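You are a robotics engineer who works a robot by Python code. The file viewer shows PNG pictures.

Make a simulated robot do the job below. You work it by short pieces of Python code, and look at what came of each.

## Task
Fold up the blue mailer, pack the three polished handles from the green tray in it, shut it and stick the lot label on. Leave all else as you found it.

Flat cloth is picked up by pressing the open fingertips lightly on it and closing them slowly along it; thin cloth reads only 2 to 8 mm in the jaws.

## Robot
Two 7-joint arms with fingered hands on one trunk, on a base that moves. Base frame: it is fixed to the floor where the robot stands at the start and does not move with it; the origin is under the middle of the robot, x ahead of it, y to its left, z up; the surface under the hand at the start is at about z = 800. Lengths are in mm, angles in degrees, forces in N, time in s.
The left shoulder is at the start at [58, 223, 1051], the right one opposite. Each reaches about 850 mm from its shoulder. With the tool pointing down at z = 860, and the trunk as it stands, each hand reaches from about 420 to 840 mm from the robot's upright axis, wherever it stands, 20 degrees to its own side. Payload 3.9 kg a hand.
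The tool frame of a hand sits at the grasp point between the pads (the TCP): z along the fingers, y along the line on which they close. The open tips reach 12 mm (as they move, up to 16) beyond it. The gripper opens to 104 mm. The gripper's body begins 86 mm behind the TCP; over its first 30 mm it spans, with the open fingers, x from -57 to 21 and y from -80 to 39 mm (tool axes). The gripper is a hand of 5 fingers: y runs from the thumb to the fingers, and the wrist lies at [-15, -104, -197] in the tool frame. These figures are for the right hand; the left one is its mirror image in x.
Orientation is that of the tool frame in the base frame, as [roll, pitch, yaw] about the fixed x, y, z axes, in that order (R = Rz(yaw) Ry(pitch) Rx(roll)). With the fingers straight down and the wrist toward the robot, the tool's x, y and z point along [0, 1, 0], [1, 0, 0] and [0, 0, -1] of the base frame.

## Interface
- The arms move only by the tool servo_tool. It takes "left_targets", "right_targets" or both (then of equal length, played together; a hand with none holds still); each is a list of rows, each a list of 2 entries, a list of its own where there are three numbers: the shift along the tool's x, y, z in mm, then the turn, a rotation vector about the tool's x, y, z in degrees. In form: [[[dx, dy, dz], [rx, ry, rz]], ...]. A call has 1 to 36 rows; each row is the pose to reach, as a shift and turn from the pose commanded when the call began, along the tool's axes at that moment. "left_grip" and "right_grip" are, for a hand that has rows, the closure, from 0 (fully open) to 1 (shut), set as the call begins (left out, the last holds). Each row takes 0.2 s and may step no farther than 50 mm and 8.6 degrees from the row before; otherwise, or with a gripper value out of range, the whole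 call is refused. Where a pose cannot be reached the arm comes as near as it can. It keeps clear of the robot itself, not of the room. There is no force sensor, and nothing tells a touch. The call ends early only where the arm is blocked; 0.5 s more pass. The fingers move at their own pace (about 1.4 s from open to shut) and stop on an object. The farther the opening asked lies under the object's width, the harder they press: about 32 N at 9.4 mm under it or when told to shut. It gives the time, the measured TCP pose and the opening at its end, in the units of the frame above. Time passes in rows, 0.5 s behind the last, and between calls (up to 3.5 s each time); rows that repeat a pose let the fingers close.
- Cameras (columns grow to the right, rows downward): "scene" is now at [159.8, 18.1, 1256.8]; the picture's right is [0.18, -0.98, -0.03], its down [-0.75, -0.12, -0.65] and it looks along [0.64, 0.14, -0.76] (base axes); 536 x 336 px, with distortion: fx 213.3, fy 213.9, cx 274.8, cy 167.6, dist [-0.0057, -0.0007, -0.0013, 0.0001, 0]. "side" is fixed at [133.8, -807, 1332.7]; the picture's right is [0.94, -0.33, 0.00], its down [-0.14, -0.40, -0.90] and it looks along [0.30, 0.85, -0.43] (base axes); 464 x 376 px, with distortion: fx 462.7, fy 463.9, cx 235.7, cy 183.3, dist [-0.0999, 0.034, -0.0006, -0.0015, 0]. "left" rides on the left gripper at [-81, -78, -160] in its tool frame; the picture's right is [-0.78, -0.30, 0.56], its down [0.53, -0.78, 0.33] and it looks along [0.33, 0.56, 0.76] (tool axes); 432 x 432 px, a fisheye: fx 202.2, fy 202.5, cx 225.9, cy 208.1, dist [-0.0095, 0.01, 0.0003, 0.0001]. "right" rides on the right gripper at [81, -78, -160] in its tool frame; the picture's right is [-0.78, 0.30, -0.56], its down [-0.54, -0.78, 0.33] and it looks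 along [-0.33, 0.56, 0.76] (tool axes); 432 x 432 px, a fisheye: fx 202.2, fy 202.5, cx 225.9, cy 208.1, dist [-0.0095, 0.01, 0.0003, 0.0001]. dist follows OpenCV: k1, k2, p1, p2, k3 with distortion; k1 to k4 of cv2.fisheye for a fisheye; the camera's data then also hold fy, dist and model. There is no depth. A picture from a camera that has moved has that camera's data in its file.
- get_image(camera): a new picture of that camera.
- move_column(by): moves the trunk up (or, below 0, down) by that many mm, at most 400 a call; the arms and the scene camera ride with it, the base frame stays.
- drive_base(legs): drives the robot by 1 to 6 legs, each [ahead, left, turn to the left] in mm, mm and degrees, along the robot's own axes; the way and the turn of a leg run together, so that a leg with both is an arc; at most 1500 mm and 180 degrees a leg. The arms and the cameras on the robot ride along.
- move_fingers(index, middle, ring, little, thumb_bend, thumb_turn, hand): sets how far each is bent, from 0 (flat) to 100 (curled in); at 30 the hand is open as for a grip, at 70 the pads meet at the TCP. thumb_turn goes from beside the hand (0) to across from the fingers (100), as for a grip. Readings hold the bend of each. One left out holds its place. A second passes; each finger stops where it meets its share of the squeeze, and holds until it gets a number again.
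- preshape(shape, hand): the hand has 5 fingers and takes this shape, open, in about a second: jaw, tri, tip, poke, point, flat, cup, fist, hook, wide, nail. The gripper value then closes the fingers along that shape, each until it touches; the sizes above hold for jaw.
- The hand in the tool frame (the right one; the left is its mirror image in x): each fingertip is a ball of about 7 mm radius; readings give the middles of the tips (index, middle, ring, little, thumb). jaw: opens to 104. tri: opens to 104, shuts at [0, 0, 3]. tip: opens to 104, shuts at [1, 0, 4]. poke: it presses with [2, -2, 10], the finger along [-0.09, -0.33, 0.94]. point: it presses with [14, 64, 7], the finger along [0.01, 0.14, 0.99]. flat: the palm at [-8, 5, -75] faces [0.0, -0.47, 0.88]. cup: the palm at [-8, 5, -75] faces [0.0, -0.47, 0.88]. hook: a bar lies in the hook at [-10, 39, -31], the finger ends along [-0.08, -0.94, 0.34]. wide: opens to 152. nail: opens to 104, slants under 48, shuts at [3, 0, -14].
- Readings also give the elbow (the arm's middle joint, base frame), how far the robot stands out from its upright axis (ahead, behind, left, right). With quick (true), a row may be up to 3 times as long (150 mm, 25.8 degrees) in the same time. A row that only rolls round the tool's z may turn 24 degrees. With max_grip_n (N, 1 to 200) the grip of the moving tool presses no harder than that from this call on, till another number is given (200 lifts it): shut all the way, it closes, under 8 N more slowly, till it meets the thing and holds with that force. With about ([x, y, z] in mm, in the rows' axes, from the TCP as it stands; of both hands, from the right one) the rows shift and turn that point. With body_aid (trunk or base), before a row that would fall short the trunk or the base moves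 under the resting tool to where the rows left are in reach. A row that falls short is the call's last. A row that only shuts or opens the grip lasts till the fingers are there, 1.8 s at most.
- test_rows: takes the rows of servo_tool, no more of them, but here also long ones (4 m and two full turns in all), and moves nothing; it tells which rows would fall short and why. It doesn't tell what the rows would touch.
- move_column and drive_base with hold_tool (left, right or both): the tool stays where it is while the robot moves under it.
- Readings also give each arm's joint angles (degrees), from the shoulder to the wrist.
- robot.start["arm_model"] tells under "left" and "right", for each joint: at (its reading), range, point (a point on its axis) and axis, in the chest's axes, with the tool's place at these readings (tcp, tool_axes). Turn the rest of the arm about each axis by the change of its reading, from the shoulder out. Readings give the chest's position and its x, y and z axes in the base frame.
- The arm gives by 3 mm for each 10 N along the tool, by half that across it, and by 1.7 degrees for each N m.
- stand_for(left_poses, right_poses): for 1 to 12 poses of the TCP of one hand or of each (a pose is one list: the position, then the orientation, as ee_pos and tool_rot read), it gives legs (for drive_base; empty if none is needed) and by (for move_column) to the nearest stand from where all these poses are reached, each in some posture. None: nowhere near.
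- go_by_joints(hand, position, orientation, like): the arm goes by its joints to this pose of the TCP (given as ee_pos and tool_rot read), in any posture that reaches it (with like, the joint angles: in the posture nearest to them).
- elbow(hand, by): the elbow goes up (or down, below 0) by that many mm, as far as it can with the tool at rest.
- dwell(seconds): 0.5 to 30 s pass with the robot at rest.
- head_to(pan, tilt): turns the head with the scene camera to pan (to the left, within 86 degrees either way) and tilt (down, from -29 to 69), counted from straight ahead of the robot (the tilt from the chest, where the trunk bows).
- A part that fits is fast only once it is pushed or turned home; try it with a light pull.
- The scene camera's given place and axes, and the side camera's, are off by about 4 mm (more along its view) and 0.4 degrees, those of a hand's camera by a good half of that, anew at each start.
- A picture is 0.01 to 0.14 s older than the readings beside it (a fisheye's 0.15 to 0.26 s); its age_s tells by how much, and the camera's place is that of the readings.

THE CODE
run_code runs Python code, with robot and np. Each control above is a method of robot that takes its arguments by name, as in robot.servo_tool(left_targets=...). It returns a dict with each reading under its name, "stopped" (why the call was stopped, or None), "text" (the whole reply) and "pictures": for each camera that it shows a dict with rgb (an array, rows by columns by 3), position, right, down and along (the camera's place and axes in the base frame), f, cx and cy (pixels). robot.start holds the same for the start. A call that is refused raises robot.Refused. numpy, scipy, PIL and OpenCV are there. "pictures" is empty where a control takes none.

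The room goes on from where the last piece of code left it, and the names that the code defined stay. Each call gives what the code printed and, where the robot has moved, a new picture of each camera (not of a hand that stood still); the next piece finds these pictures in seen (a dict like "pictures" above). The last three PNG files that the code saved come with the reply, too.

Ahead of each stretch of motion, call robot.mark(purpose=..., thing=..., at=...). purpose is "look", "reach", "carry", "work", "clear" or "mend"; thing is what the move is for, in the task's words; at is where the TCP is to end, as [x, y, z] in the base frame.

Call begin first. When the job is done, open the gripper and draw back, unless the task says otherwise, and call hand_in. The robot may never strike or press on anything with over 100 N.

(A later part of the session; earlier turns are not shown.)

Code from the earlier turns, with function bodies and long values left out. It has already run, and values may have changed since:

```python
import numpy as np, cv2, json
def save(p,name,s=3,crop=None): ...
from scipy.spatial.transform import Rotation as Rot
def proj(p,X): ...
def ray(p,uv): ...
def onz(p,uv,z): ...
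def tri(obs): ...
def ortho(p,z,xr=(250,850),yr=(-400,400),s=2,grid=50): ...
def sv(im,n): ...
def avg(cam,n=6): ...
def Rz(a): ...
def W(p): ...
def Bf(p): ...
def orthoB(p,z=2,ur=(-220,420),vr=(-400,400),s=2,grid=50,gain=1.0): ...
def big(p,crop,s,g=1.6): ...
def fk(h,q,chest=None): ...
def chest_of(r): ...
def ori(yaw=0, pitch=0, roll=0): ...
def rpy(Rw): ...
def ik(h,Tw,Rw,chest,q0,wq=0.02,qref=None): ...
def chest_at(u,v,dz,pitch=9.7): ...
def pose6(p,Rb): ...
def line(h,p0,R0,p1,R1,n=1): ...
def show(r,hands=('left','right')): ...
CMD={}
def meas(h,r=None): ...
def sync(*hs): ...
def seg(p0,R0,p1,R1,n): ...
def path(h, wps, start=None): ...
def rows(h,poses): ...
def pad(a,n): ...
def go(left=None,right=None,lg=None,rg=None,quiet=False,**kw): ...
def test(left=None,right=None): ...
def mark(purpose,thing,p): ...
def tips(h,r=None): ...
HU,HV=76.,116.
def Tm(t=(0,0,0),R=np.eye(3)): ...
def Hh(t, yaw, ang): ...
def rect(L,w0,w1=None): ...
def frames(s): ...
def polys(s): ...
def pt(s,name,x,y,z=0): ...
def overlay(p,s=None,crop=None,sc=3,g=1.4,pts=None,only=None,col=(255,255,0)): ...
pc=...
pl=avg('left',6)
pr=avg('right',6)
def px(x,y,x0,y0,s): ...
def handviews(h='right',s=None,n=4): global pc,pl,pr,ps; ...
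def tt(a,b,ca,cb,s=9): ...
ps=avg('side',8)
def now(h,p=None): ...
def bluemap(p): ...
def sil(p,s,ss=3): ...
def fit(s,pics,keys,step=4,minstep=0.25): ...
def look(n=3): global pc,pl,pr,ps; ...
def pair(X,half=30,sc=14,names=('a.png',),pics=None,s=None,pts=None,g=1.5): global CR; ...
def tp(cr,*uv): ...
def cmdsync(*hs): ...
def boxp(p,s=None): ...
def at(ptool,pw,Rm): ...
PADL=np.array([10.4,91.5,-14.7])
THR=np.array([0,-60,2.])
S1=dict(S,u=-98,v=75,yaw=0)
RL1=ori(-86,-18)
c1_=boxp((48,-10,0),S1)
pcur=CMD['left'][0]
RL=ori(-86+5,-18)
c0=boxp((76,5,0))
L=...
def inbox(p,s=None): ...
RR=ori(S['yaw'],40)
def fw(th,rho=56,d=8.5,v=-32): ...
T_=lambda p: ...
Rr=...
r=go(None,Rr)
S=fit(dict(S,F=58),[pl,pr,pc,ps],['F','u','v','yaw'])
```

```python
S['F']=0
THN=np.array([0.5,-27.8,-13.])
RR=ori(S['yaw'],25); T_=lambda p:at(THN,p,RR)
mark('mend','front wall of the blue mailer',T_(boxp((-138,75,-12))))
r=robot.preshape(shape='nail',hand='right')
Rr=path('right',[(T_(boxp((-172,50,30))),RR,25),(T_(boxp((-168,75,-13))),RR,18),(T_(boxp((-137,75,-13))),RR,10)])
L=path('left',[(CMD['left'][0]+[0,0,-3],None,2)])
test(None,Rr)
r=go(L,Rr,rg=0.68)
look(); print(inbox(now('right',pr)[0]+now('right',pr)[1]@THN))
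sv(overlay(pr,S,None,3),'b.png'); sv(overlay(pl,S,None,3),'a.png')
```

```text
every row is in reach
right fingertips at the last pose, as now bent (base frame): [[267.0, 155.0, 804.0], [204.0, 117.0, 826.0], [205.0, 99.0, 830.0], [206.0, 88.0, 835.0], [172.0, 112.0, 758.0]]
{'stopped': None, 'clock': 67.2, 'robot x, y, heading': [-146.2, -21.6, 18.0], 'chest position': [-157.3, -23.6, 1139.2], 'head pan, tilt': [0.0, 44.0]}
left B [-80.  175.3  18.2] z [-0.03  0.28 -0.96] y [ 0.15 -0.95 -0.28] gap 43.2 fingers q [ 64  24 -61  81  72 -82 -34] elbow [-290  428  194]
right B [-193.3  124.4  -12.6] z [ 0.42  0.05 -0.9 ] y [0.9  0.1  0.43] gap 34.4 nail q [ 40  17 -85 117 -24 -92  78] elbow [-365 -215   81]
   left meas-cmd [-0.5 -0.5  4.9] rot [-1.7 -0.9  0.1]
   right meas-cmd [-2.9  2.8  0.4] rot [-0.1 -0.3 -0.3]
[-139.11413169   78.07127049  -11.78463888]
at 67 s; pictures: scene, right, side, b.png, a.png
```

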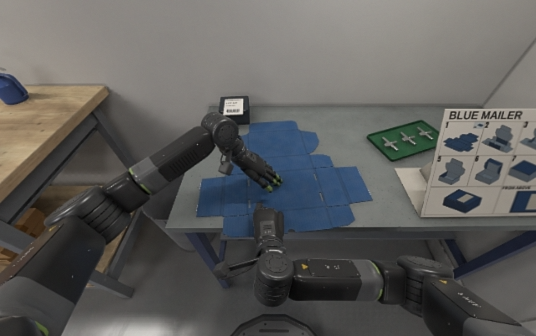

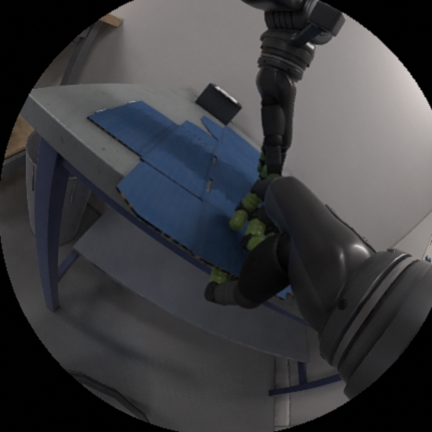

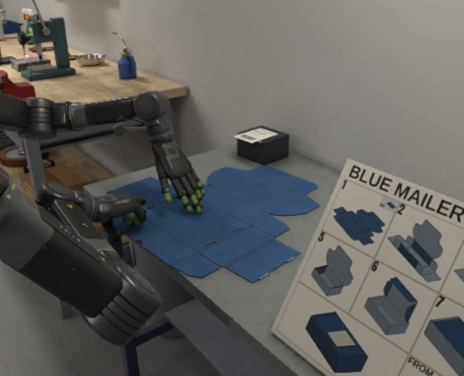

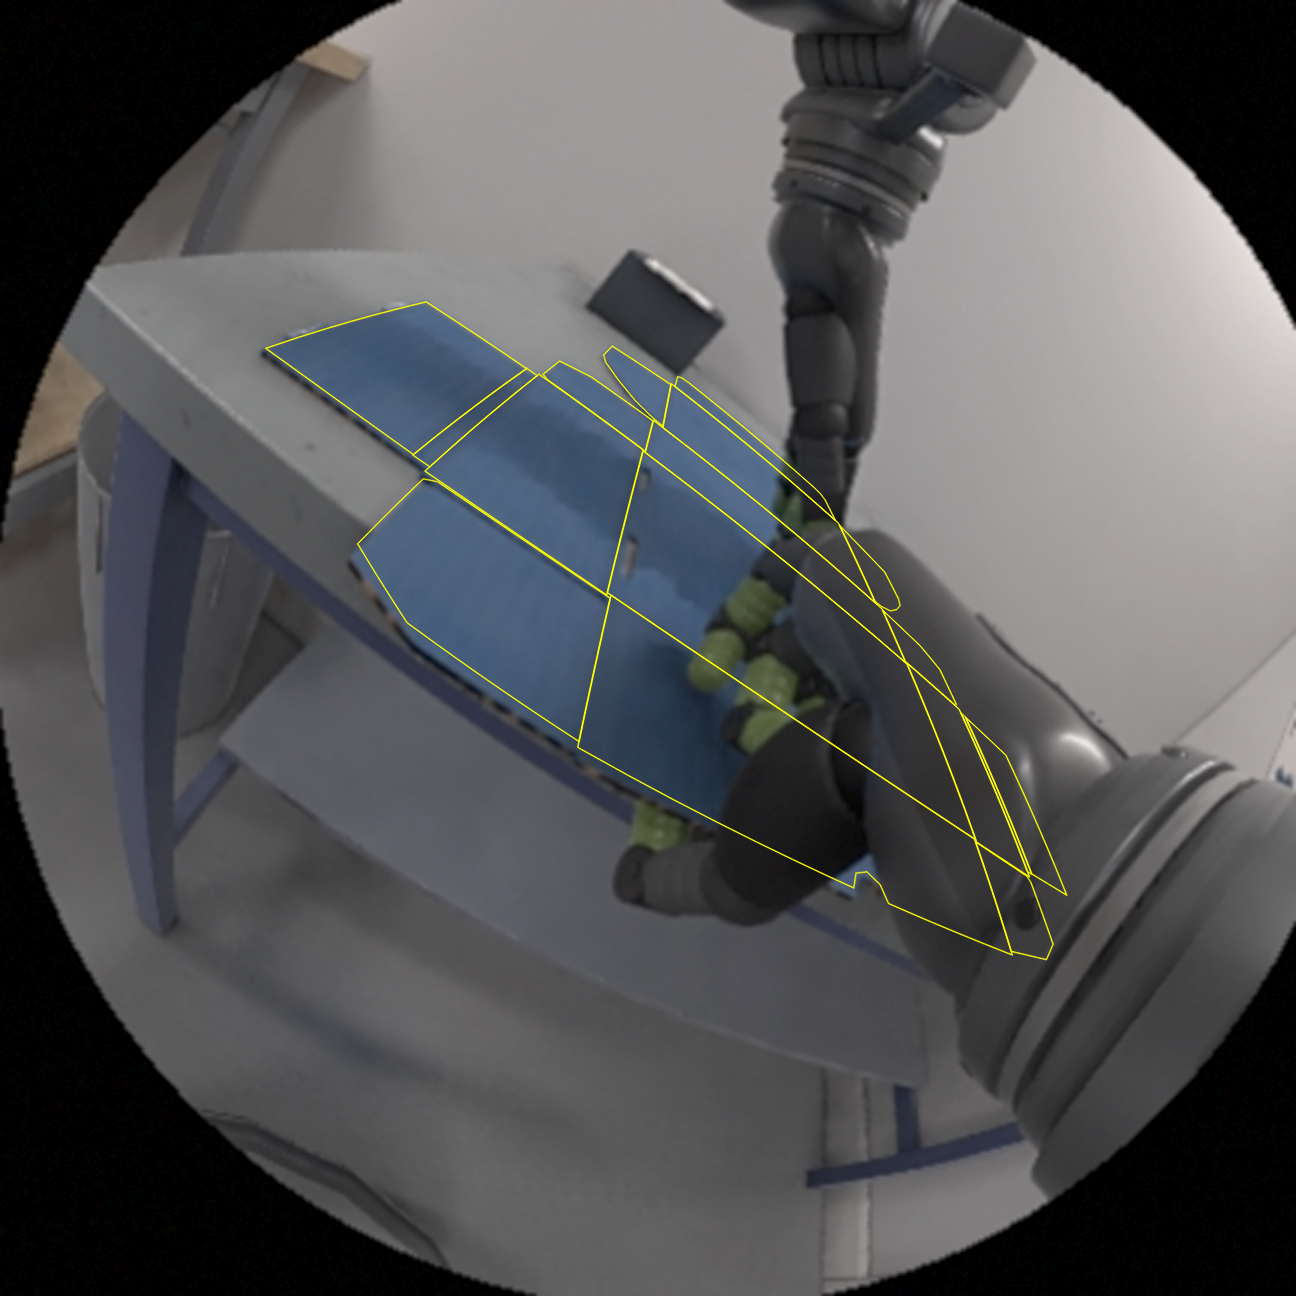

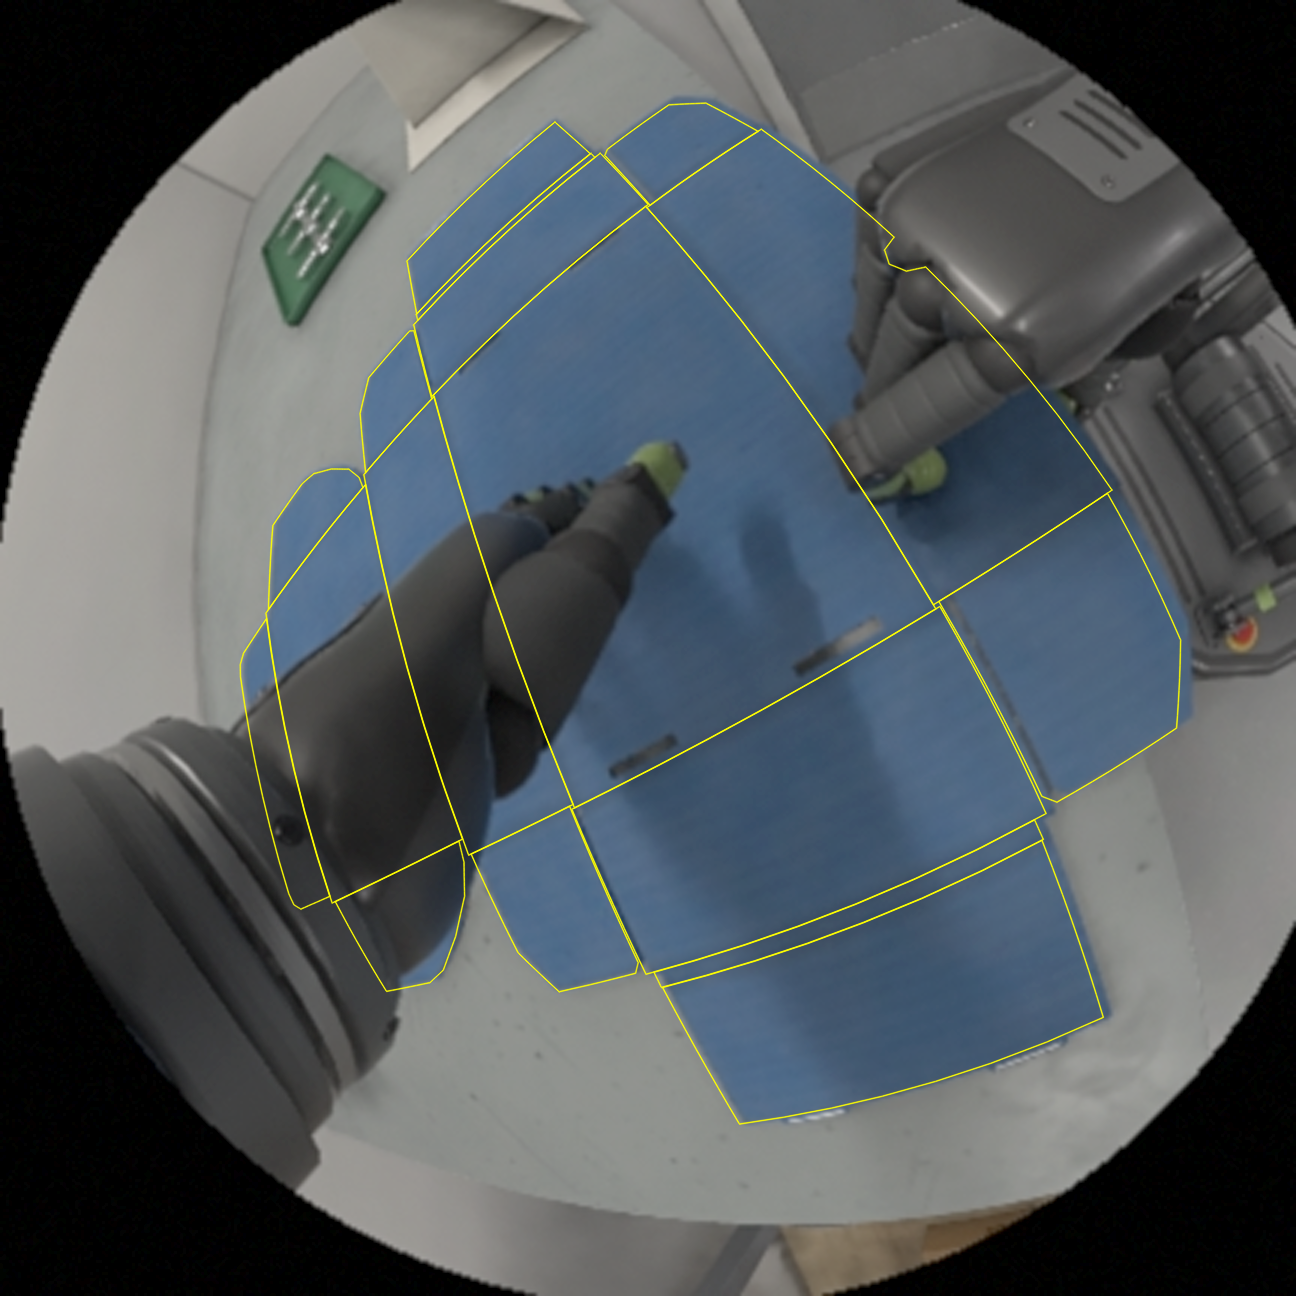

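```python
Rr=path('right',[(T_(boxp((-136,73,9))),RR,6)]+[(T_(fw(a,55,8.5,v)),RR,10) for a,v in((22,72),(30,68),(38,62),(46,55))])
mark('work','front wall of the blue mailer',Rr[-1][0])
r=go(None,Rr)
look(); S=fit(dict(S,F=46),[pl,pr,pc,ps],['F','u','v','yaw']); print({k:round(S[k],1) for k in('u','v','yaw','F')})
print(inbox(now('right',pr)[0]+now('right',pr)[1]@THN))
sv(overlay(pr,S,None,3),'b.png'); sv(overlay(pl,S,None,3),'a.png')
```

```text
{'stopped': None, 'clock': 69.5, 'robot x, y, heading': [-146.2, -21.6, 18.0], 'chest position': [-156.1, -24.1, 1140.7], 'head pan, tilt': [0.0, 44.0]}
right B [-174.7  107.4   30.3] z [ 0.42  0.04 -0.91] y [0.9  0.1  0.42] gap 33.9 nail q [ 44  19 -80 122 -17 -94  74] elbow [-352 -224  101]
   right meas-cmd [-3.2  3.7 -4.3] rot [-0.3 -0.  -0.4]
{'u': -80.0, 'v': 59.2, 'yaw': 7.0, 'F': 28.0}
[-120.33772262   60.9392275    30.99207244]
at 69 s; pictures: scene, right, left, side, b.png, a.png
```

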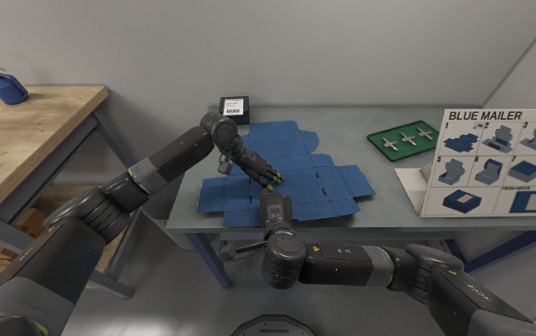

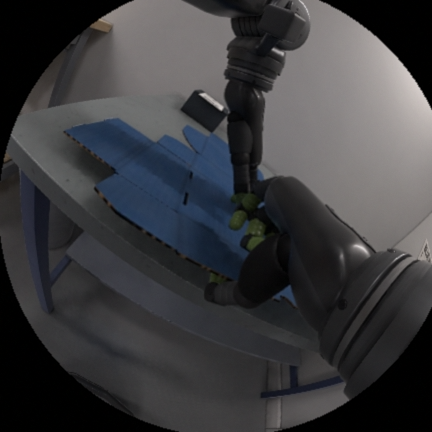

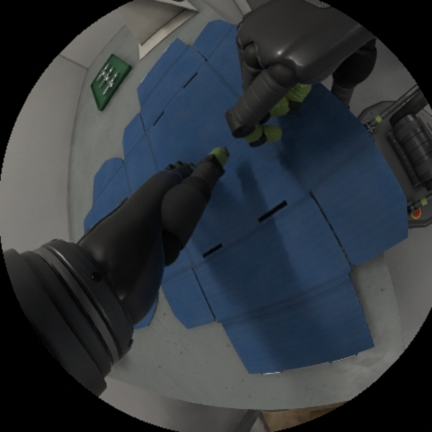

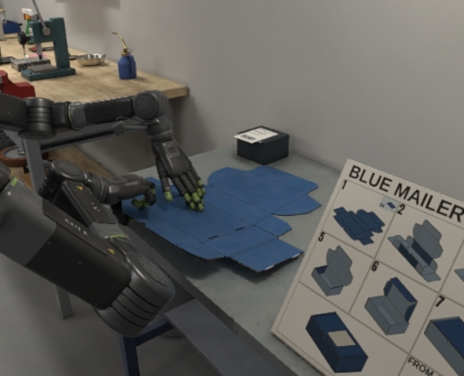

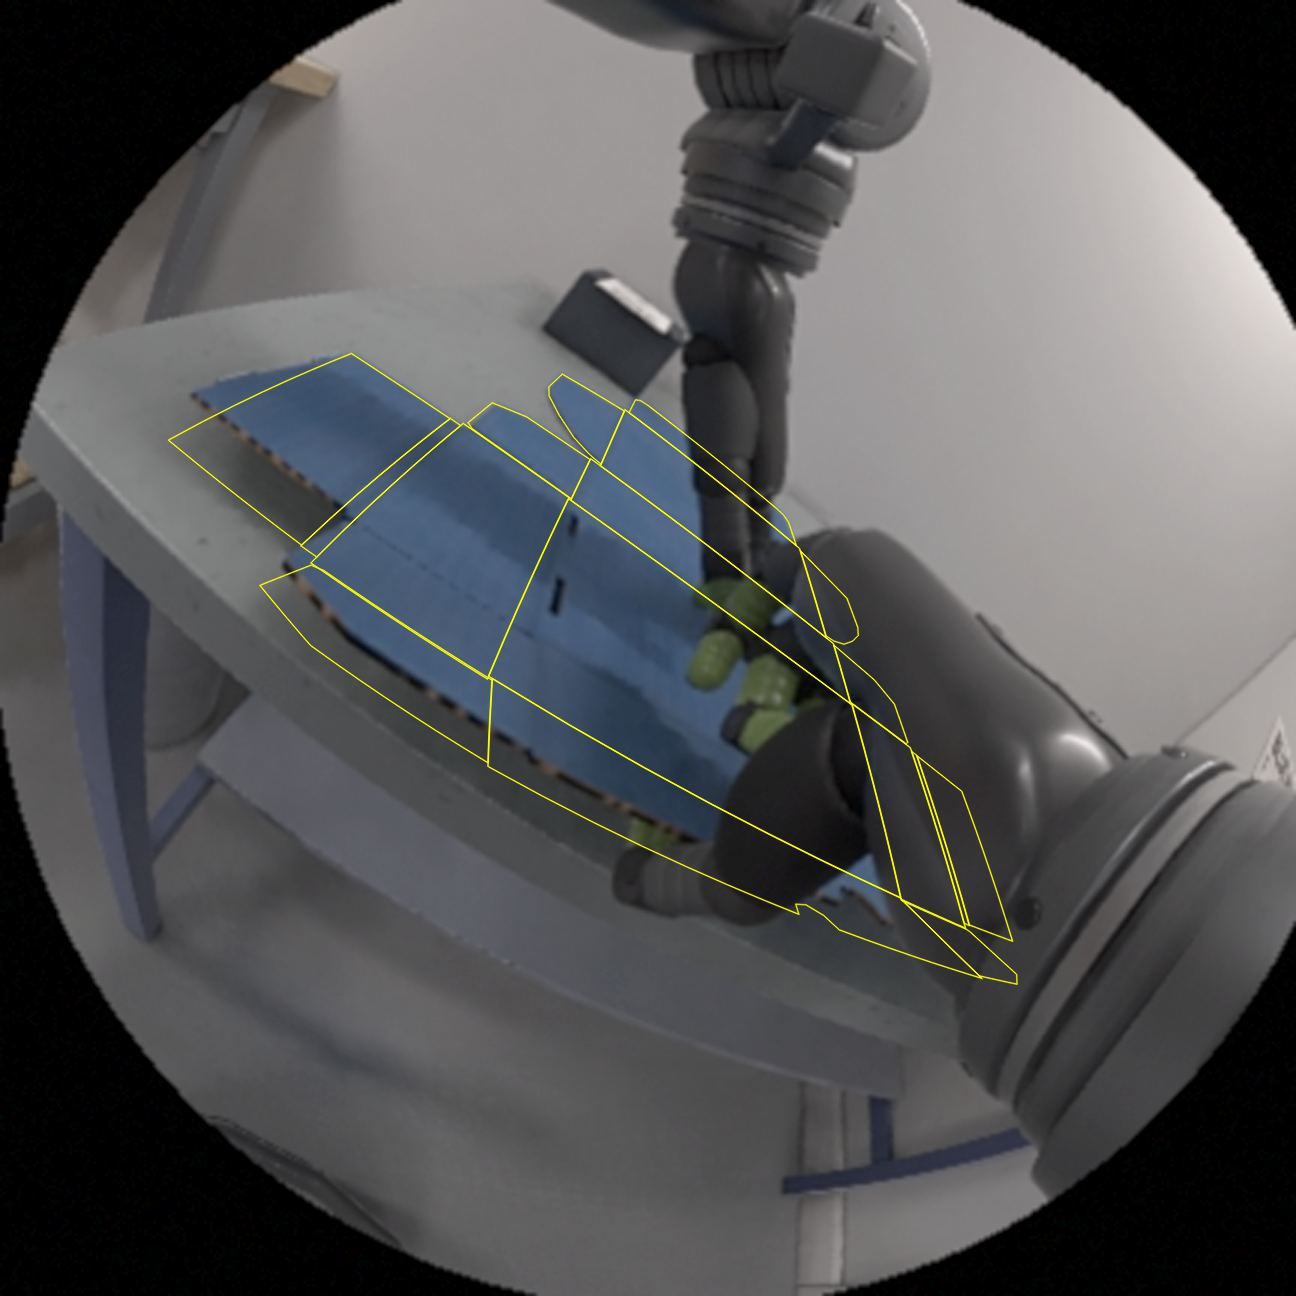

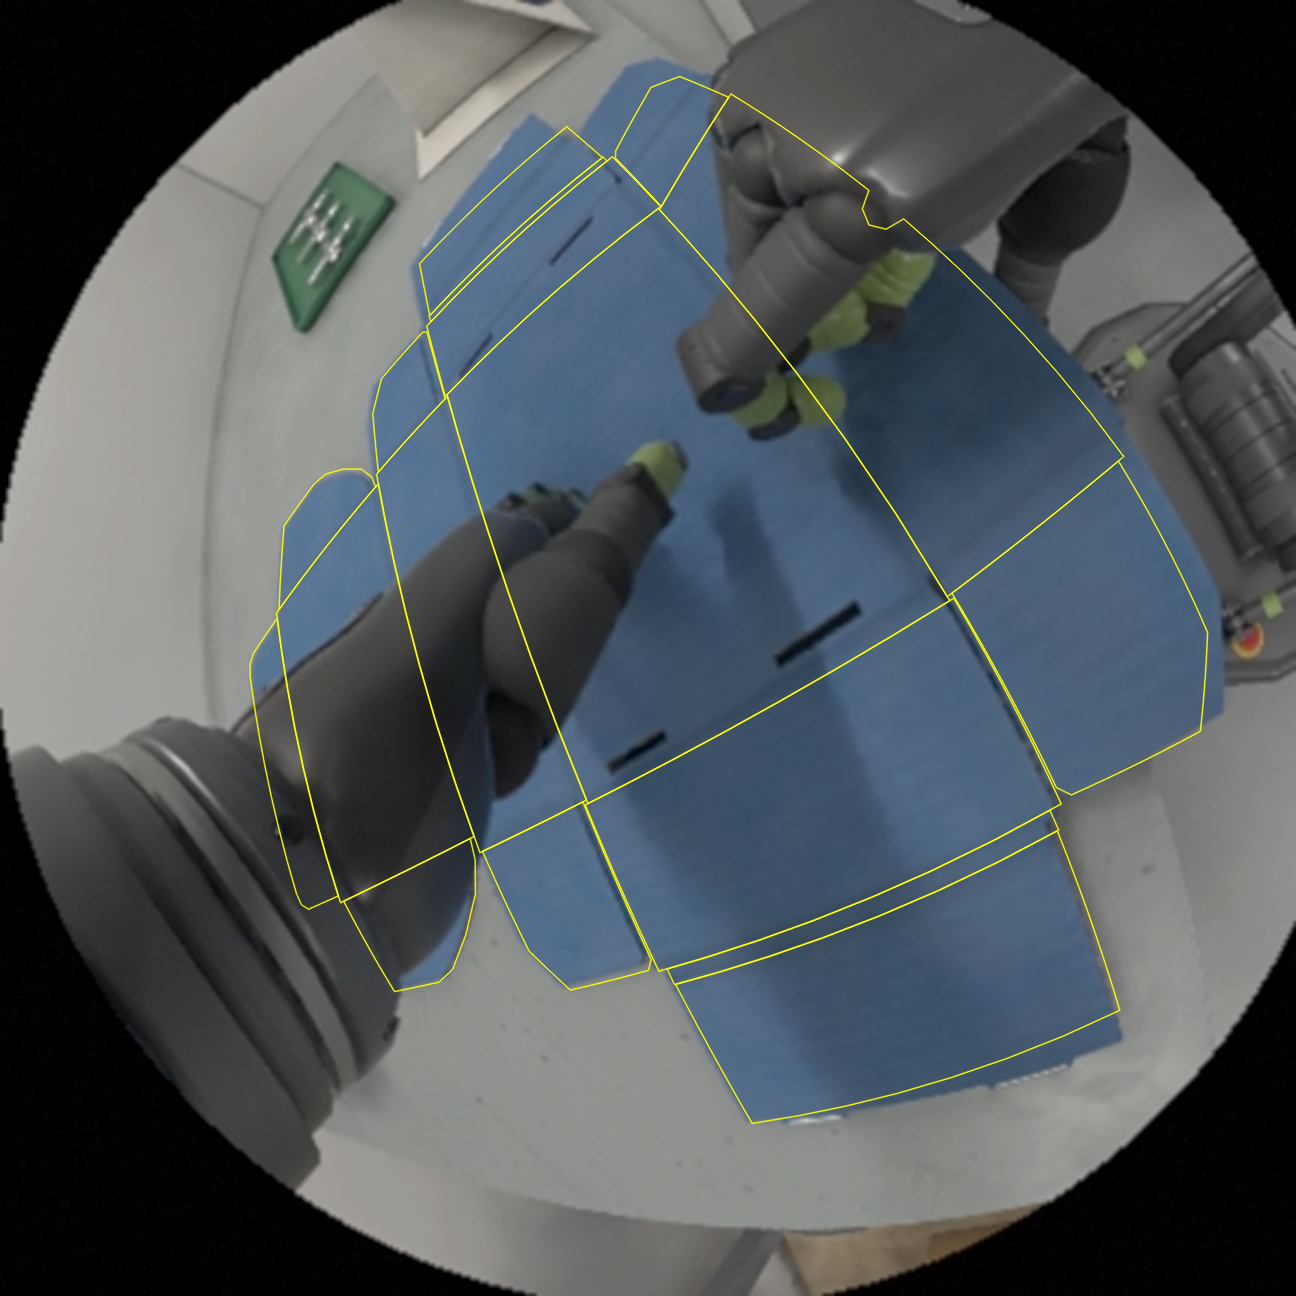

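```python
_frames0=frames
def frames(s):
    o=_frames0(dict(s,Bk=s['Bk']+s.get('tilt',0)))
    if s.get('tilt',0) or s.get('roll',0):
        b=Tm((s['u'],s['v'],s['z']),Rz(s['yaw']))
        M=b@Tm((HU,0,0),Rot.from_euler('yx',[s.get('tilt',0),s.get('roll',0)],degrees=True).as_matrix())@Tm((-HU,0,0))@np.linalg.inv(b)
        o={k:(M@a,pl_) for k,(a,pl_) in o.items()}
    return o
t=fit(dict(S,tilt=10,F=8,roll=0),[pl,pr,pc,ps],['tilt','F','u','v','yaw','z','roll','Bk','Lid'],step=2); print({k:round(t[k],1) for k in('u','v','z','yaw','F','tilt','roll','Bk','Lid')})
print(now('left',pl)[0]-CMD['left'][0],np.degrees(Rot.from_matrix(now('left',pl)[1]@CMD['left'][1].T).as_rotvec()))
print(now('right',pr)[0]-CMD['right'][0],np.degrees(Rot.from_matrix(now('right',pr)[1]@CMD['right'][1].T).as_rotvec()))
sv(overlay(pr,t,None,3),'b.png'); sv(overlay(ps,t,(70,120,350,320),5),'a.png')
cmdsync('left','right')
```

```text
{'u': -76.8, 'v': 56.8, 'z': 1.8, 'yaw': 7.6, 'F': 9.5, 'tilt': 8.5, 'roll': 0, 'Bk': -0.2, 'Lid': -0.2}
[ 0.68259645 -1.57897076  7.02389937] [-2.65249442e+00 -1.15570088e+00 -1.04481523e-03]
[-4.81504027  4.30128119 -3.7121389 ] [-0.17552437  0.06478309 -0.49126146]
left cmd corrected by [ 0.3  0.3 -0.3]
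right cmd corrected by [-1.6  0.6 -1.9]
at 69 s; pictures: scene, side, b.png, a.png
```

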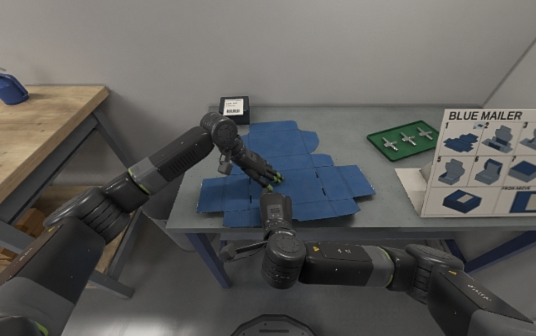

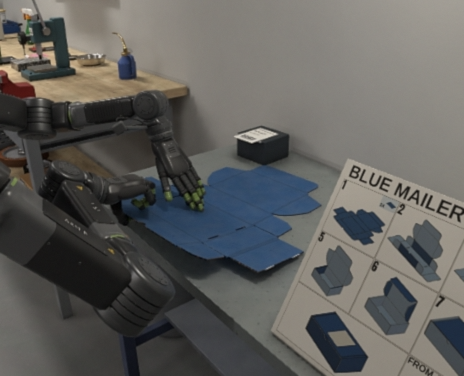

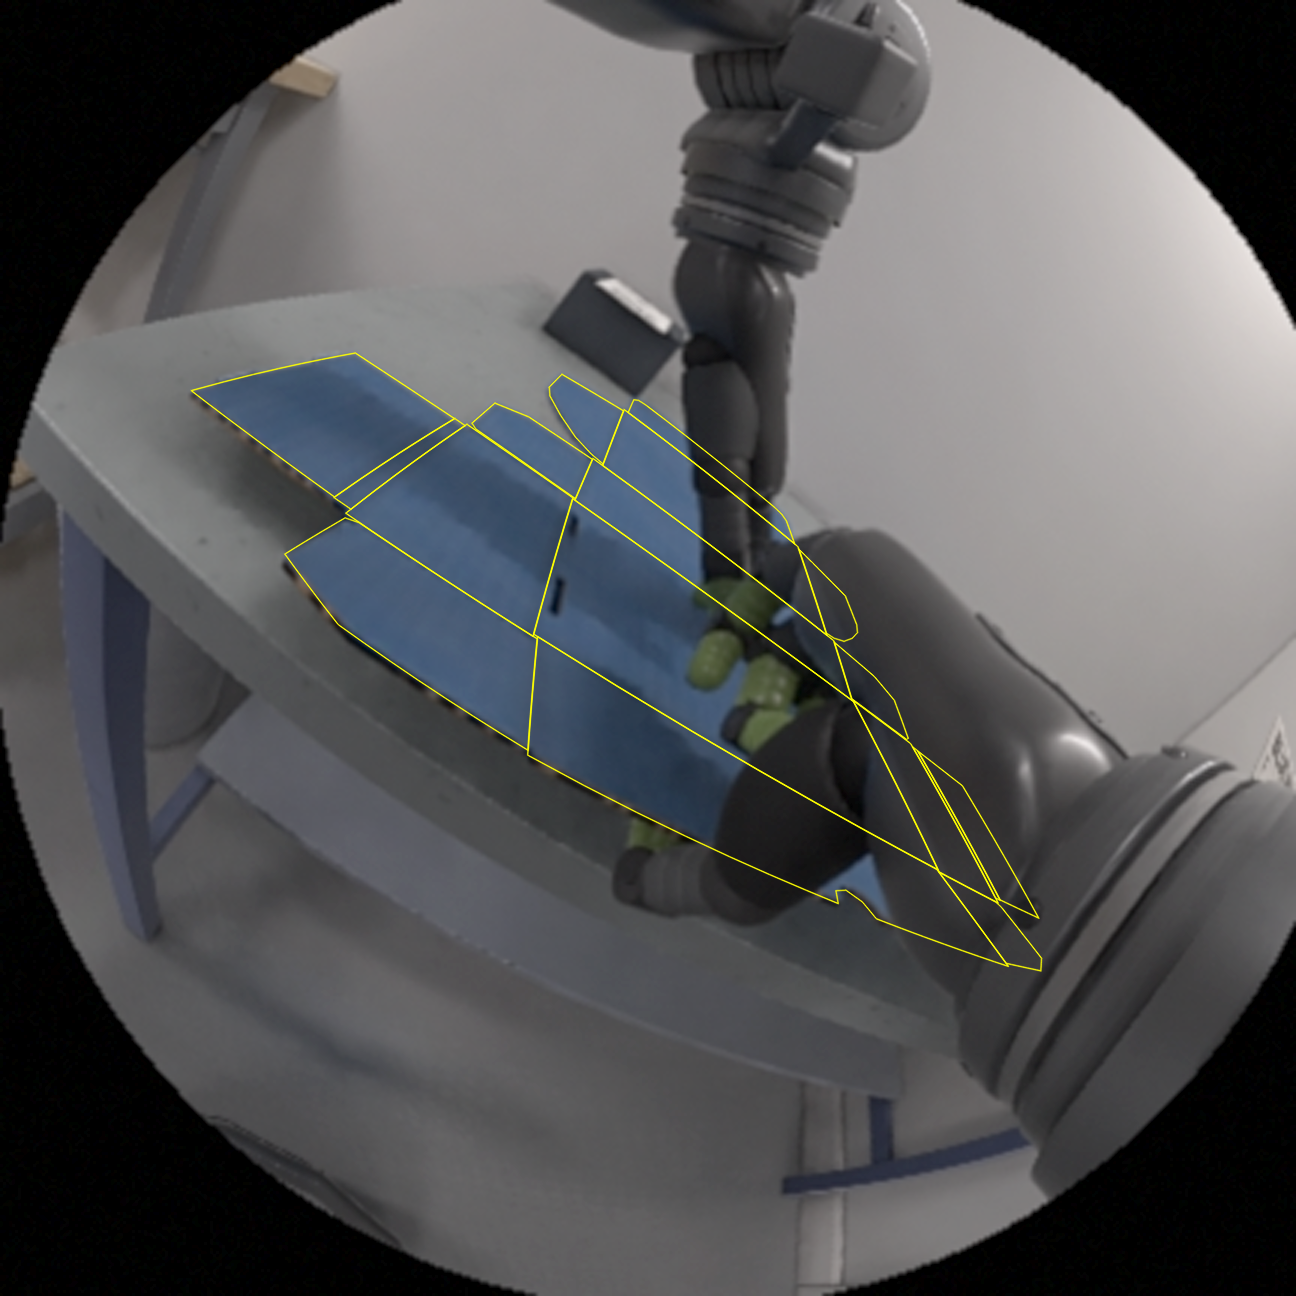

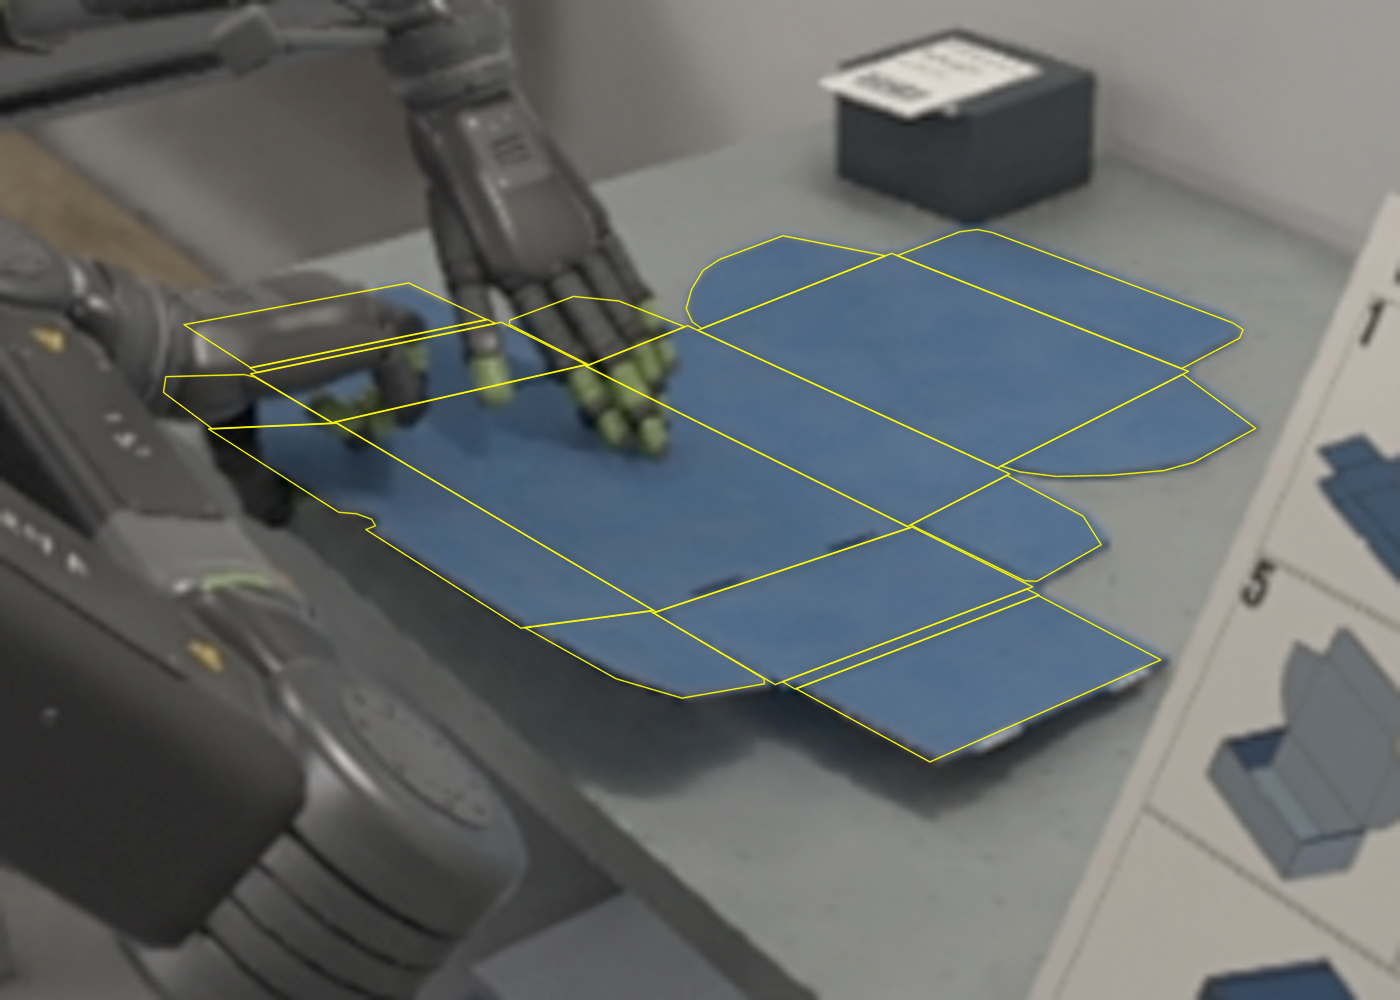

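```python
S=dict(t,z=1.5,Bk=0,Lid=0,roll=0)
MIDL=np.array([11.1,105.6,-19.4])
RL=ori(-88+S['yaw'],-18)
pcur=CMD['left'][0]
L=path('left',[(pcur+[0,0,34],None,14),(at(MIDL,boxp((113,30,32)),RL),RL,30),(at(MIDL,boxp((113,30,-1)),RL),RL,9)])
test(L)
mark('work','back wall of the blue mailer',L[-1][0])
r=go(L); print(np.round(inbox(tips('left'))))
look(); S=fit(dict(S,F=3,tilt=10),[pl,pr,pc,ps],['tilt','F','u','v','yaw','Bk','Lid'],step=2); print({k:round(S[k],1) for k in('u','v','z','yaw','F','tilt','roll','Bk','Lid')})
print(inbox(now('right',pr)[0]+now('right',pr)[1]@THN),inbox(CMD['right'][0]+CMD['right'][1]@THN))
sv(overlay(ps,S,(70,120,350,320),5),'a.png')
```

```text
every row is in reach
left fingertips at the last pose, as now bent (base frame): [[431.0, 185.0, 808.0], [447.0, 180.0, 802.0], [456.0, 210.0, 800.0], [466.0, 225.0, 822.0], [377.0, 193.0, 840.0]]
{'stopped': None, 'clock': 72.1, 'robot x, y, heading': [-146.3, -21.5, 18.0], 'chest position': [-156.5, -24.0, 1140.8], 'head pan, tilt': [0.0, 44.0]}
left B [  2.9 206.3  20.5] z [-0.03  0.27 -0.96] y [ 0.17 -0.95 -0.28] gap 47.7 fingers q [ 71  16 -58  54  74 -81 -52] elbow [-264  384  223]
   left meas-cmd [0.4 1.7 7.3] rot [-1.8 -1.3 -0.1]
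[[104.  34.  21.]
 [118.  30.  11.]
 [143.  61.   9.]
 [155.  60.  33.]
 [ 61.  70.  49.]]
{'u': -69.5, 'v': 55.8, 'z': 1.5, 'yaw': 7.0, 'F': 2.0, 'tilt': 10.2, 'roll': 0, 'Bk': 0, 'Lid': -0.5}
[-128.13068592   63.60959238   31.33803658] [-127.4822795    61.54882076   32.77035121]
at 72 s; pictures: scene, left, side, a.png
```

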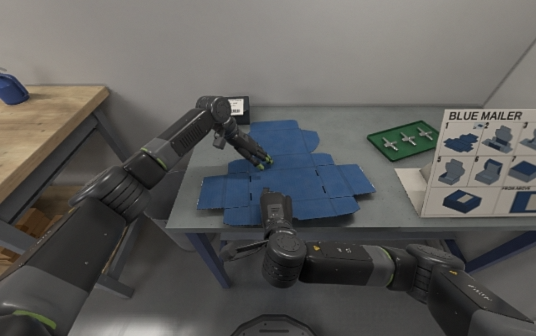

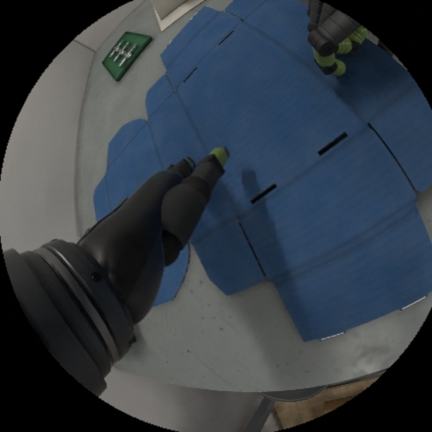

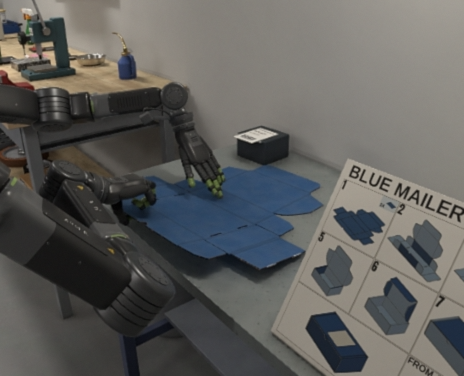

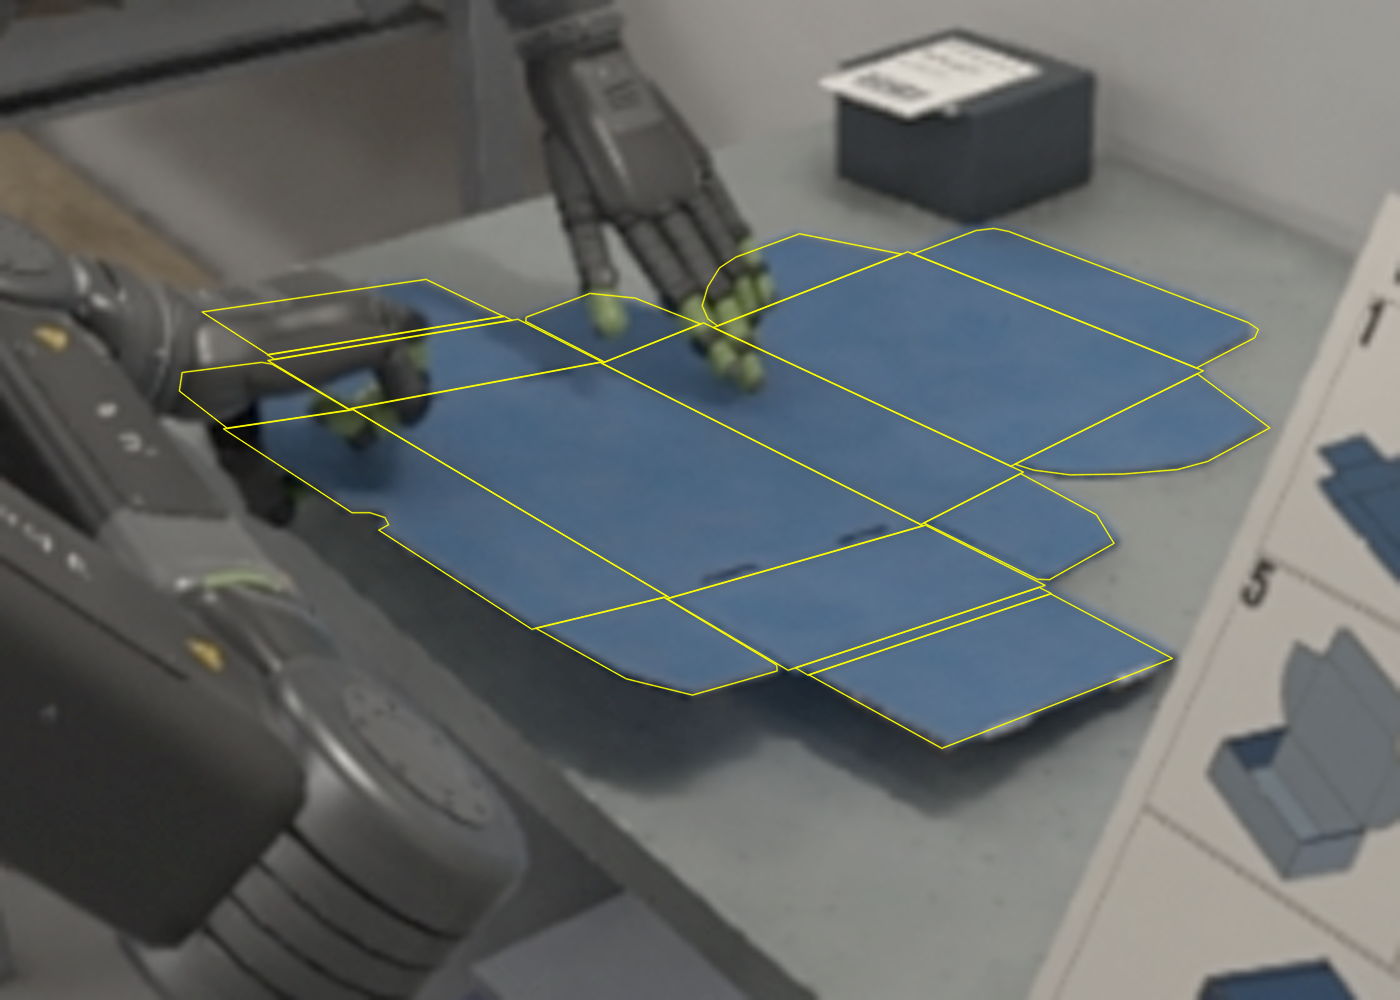

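```python
def bk(a,r=199,v=62): 
    t=np.radians(a); return boxp((76-r*np.cos(t),v,1+r*np.sin(t)))
Rr=path('right',[(T_(bk(a)),RR,14) for a in(12,18,24,30,36)])
mark('work','back wall of the blue mailer',Rr[-1][0])
r=go(None,Rr)
look(); S=fit(dict(S,F=3,tilt=37),[pl,pr,pc,ps],['tilt','F','u','v','yaw','Bk','Lid'],step=2); print({k:round(S[k],1) for k in('u','v','z','yaw','F','tilt','roll','Bk','Lid')})
print(inbox(now('right',pr)[0]+now('right',pr)[1]@THN),inbox(CMD['right'][0]+CMD['right'][1]@THN))
sv(overlay(ps,S,(70,90,350,320),5),'a.png')
```

```text
{'stopped': None, 'clock': 74.4, 'robot x, y, heading': [-146.2, -21.5, 18.0], 'chest position': [-156.2, -23.7, 1140.3], 'head pan, tilt': [0.0, 44.0]}
right B [-132.2  111.1  118.5] z [ 0.42  0.04 -0.91] y [0.9  0.11 0.42] gap 33.4 nail q [ 54  15 -70 122  -4 -99  66] elbow [-308 -204  134]
   right meas-cmd [-1.3  1.1  0.6] rot [-0.4  0.1 -0.3]
{'u': -66.8, 'v': 57.2, 'z': 1.5, 'yaw': 7.0, 'F': 2.2, 'tilt': 37.8, 'roll': 0, 'Bk': -0.2, 'Lid': -0.2}
[-87.92374466  61.17897675 119.73554074] [-87.90769348  60.84886337 117.96926521]
at 74 s; pictures: scene, right, side, a.png
```

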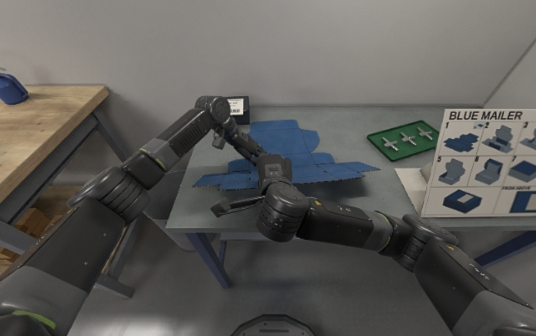

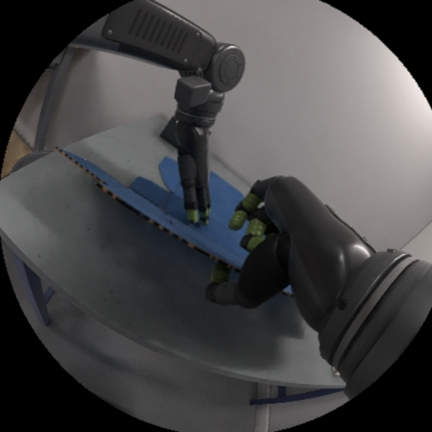

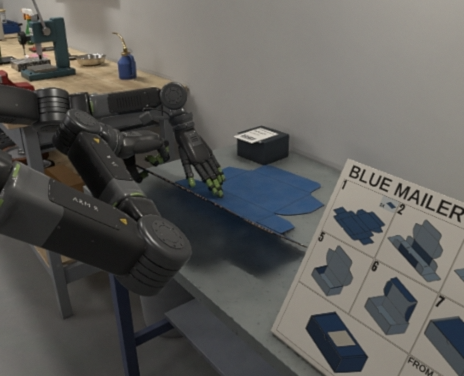

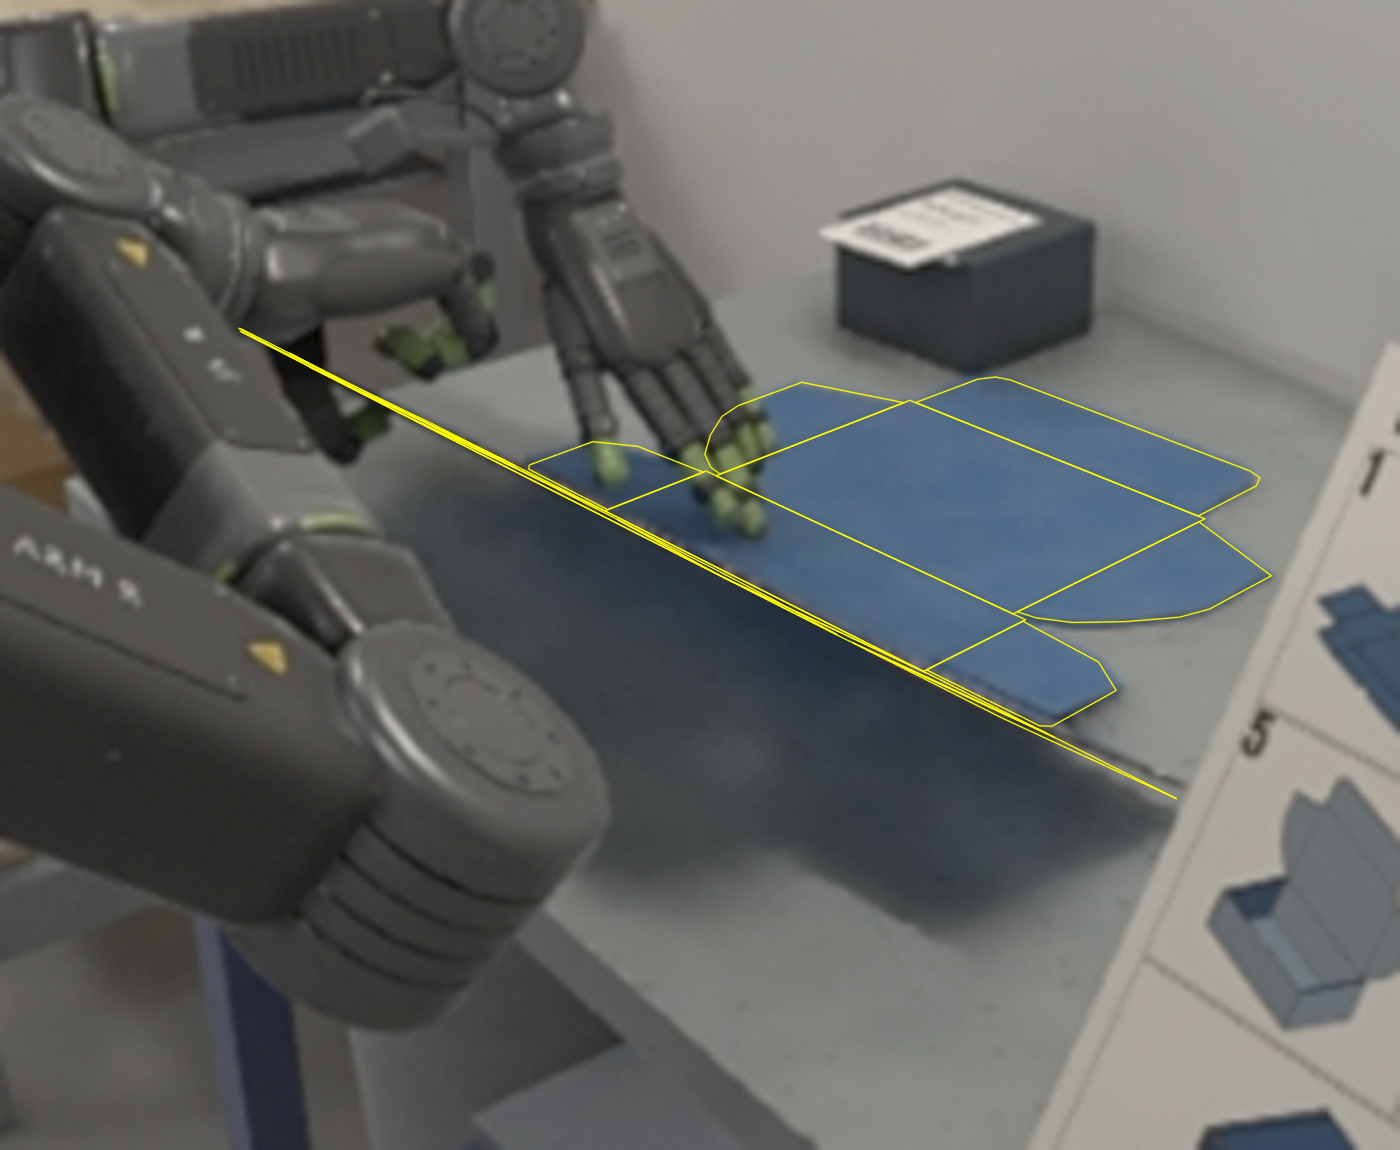

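```python
Rr=path('right',[(T_(bk(a,201)),RR,16) for a in(42,48,53)])
mark('work','back wall of the blue mailer',Rr[-1][0])
r=go(None,Rr,quiet=True)
look(2); S=fit(dict(S,F=2,tilt=55),[pl,pr,pc,ps],['tilt','F','u','v'],step=2); print({k:round(S[k],1) for k in('u','v','z','yaw','F','tilt','roll','Bk','Lid')})
Rr=path('right',[(T_(bk(a,203)),RR,20) for a in(47,40,34,28)])
r=go(None,Rr)
look(); S=fit(dict(S,F=0,tilt=35),[pl,pr,pc,ps],['tilt','F','u','v','yaw'],step=4); print({k:round(S[k],1) for k in('u','v','z','yaw','F','tilt','roll','Bk','Lid')})
print(inbox(now('right',pr)[0]+now('right',pr)[1]@THN),inbox(CMD['right'][0]+CMD['right'][1]@THN))
sv(overlay(ps,S,(70,90,350,320),5),'a.png')
```

```text
{'u': -68.2, 'v': 55.5, 'z': 1.5, 'yaw': 7.0, 'F': 6.5, 'tilt': 53.5, 'roll': 0, 'Bk': -0.2, 'Lid': -0.2}
{'stopped': None, 'clock': 78.8, 'robot x, y, heading': [-146.2, -21.5, 18.0], 'chest position': [-157.6, -23.3, 1141.4], 'head pan, tilt': [0.0, 44.0]}
right B [-146.8  105.4   96.6] z [ 0.42  0.04 -0.91] y [0.9  0.1  0.42] gap 33.1 nail q [ 51  17 -73 124  -8 -98  68] elbow [-321 -211  125]
   right meas-cmd [ 1.  -2.1  0.3] rot [-0.2  0.2 -0.3]
{'u': -69.0, 'v': 54.8, 'z': 1.5, 'yaw': 7.6, 'F': -0.2, 'tilt': 31.0, 'roll': 0, 'Bk': -0.2, 'Lid': -0.2}
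[-100.73358244   63.78232002   96.72783262] [-101.7402843    63.72117414   96.30272725]
at 79 s; pictures: scene, right, side, a.png
```

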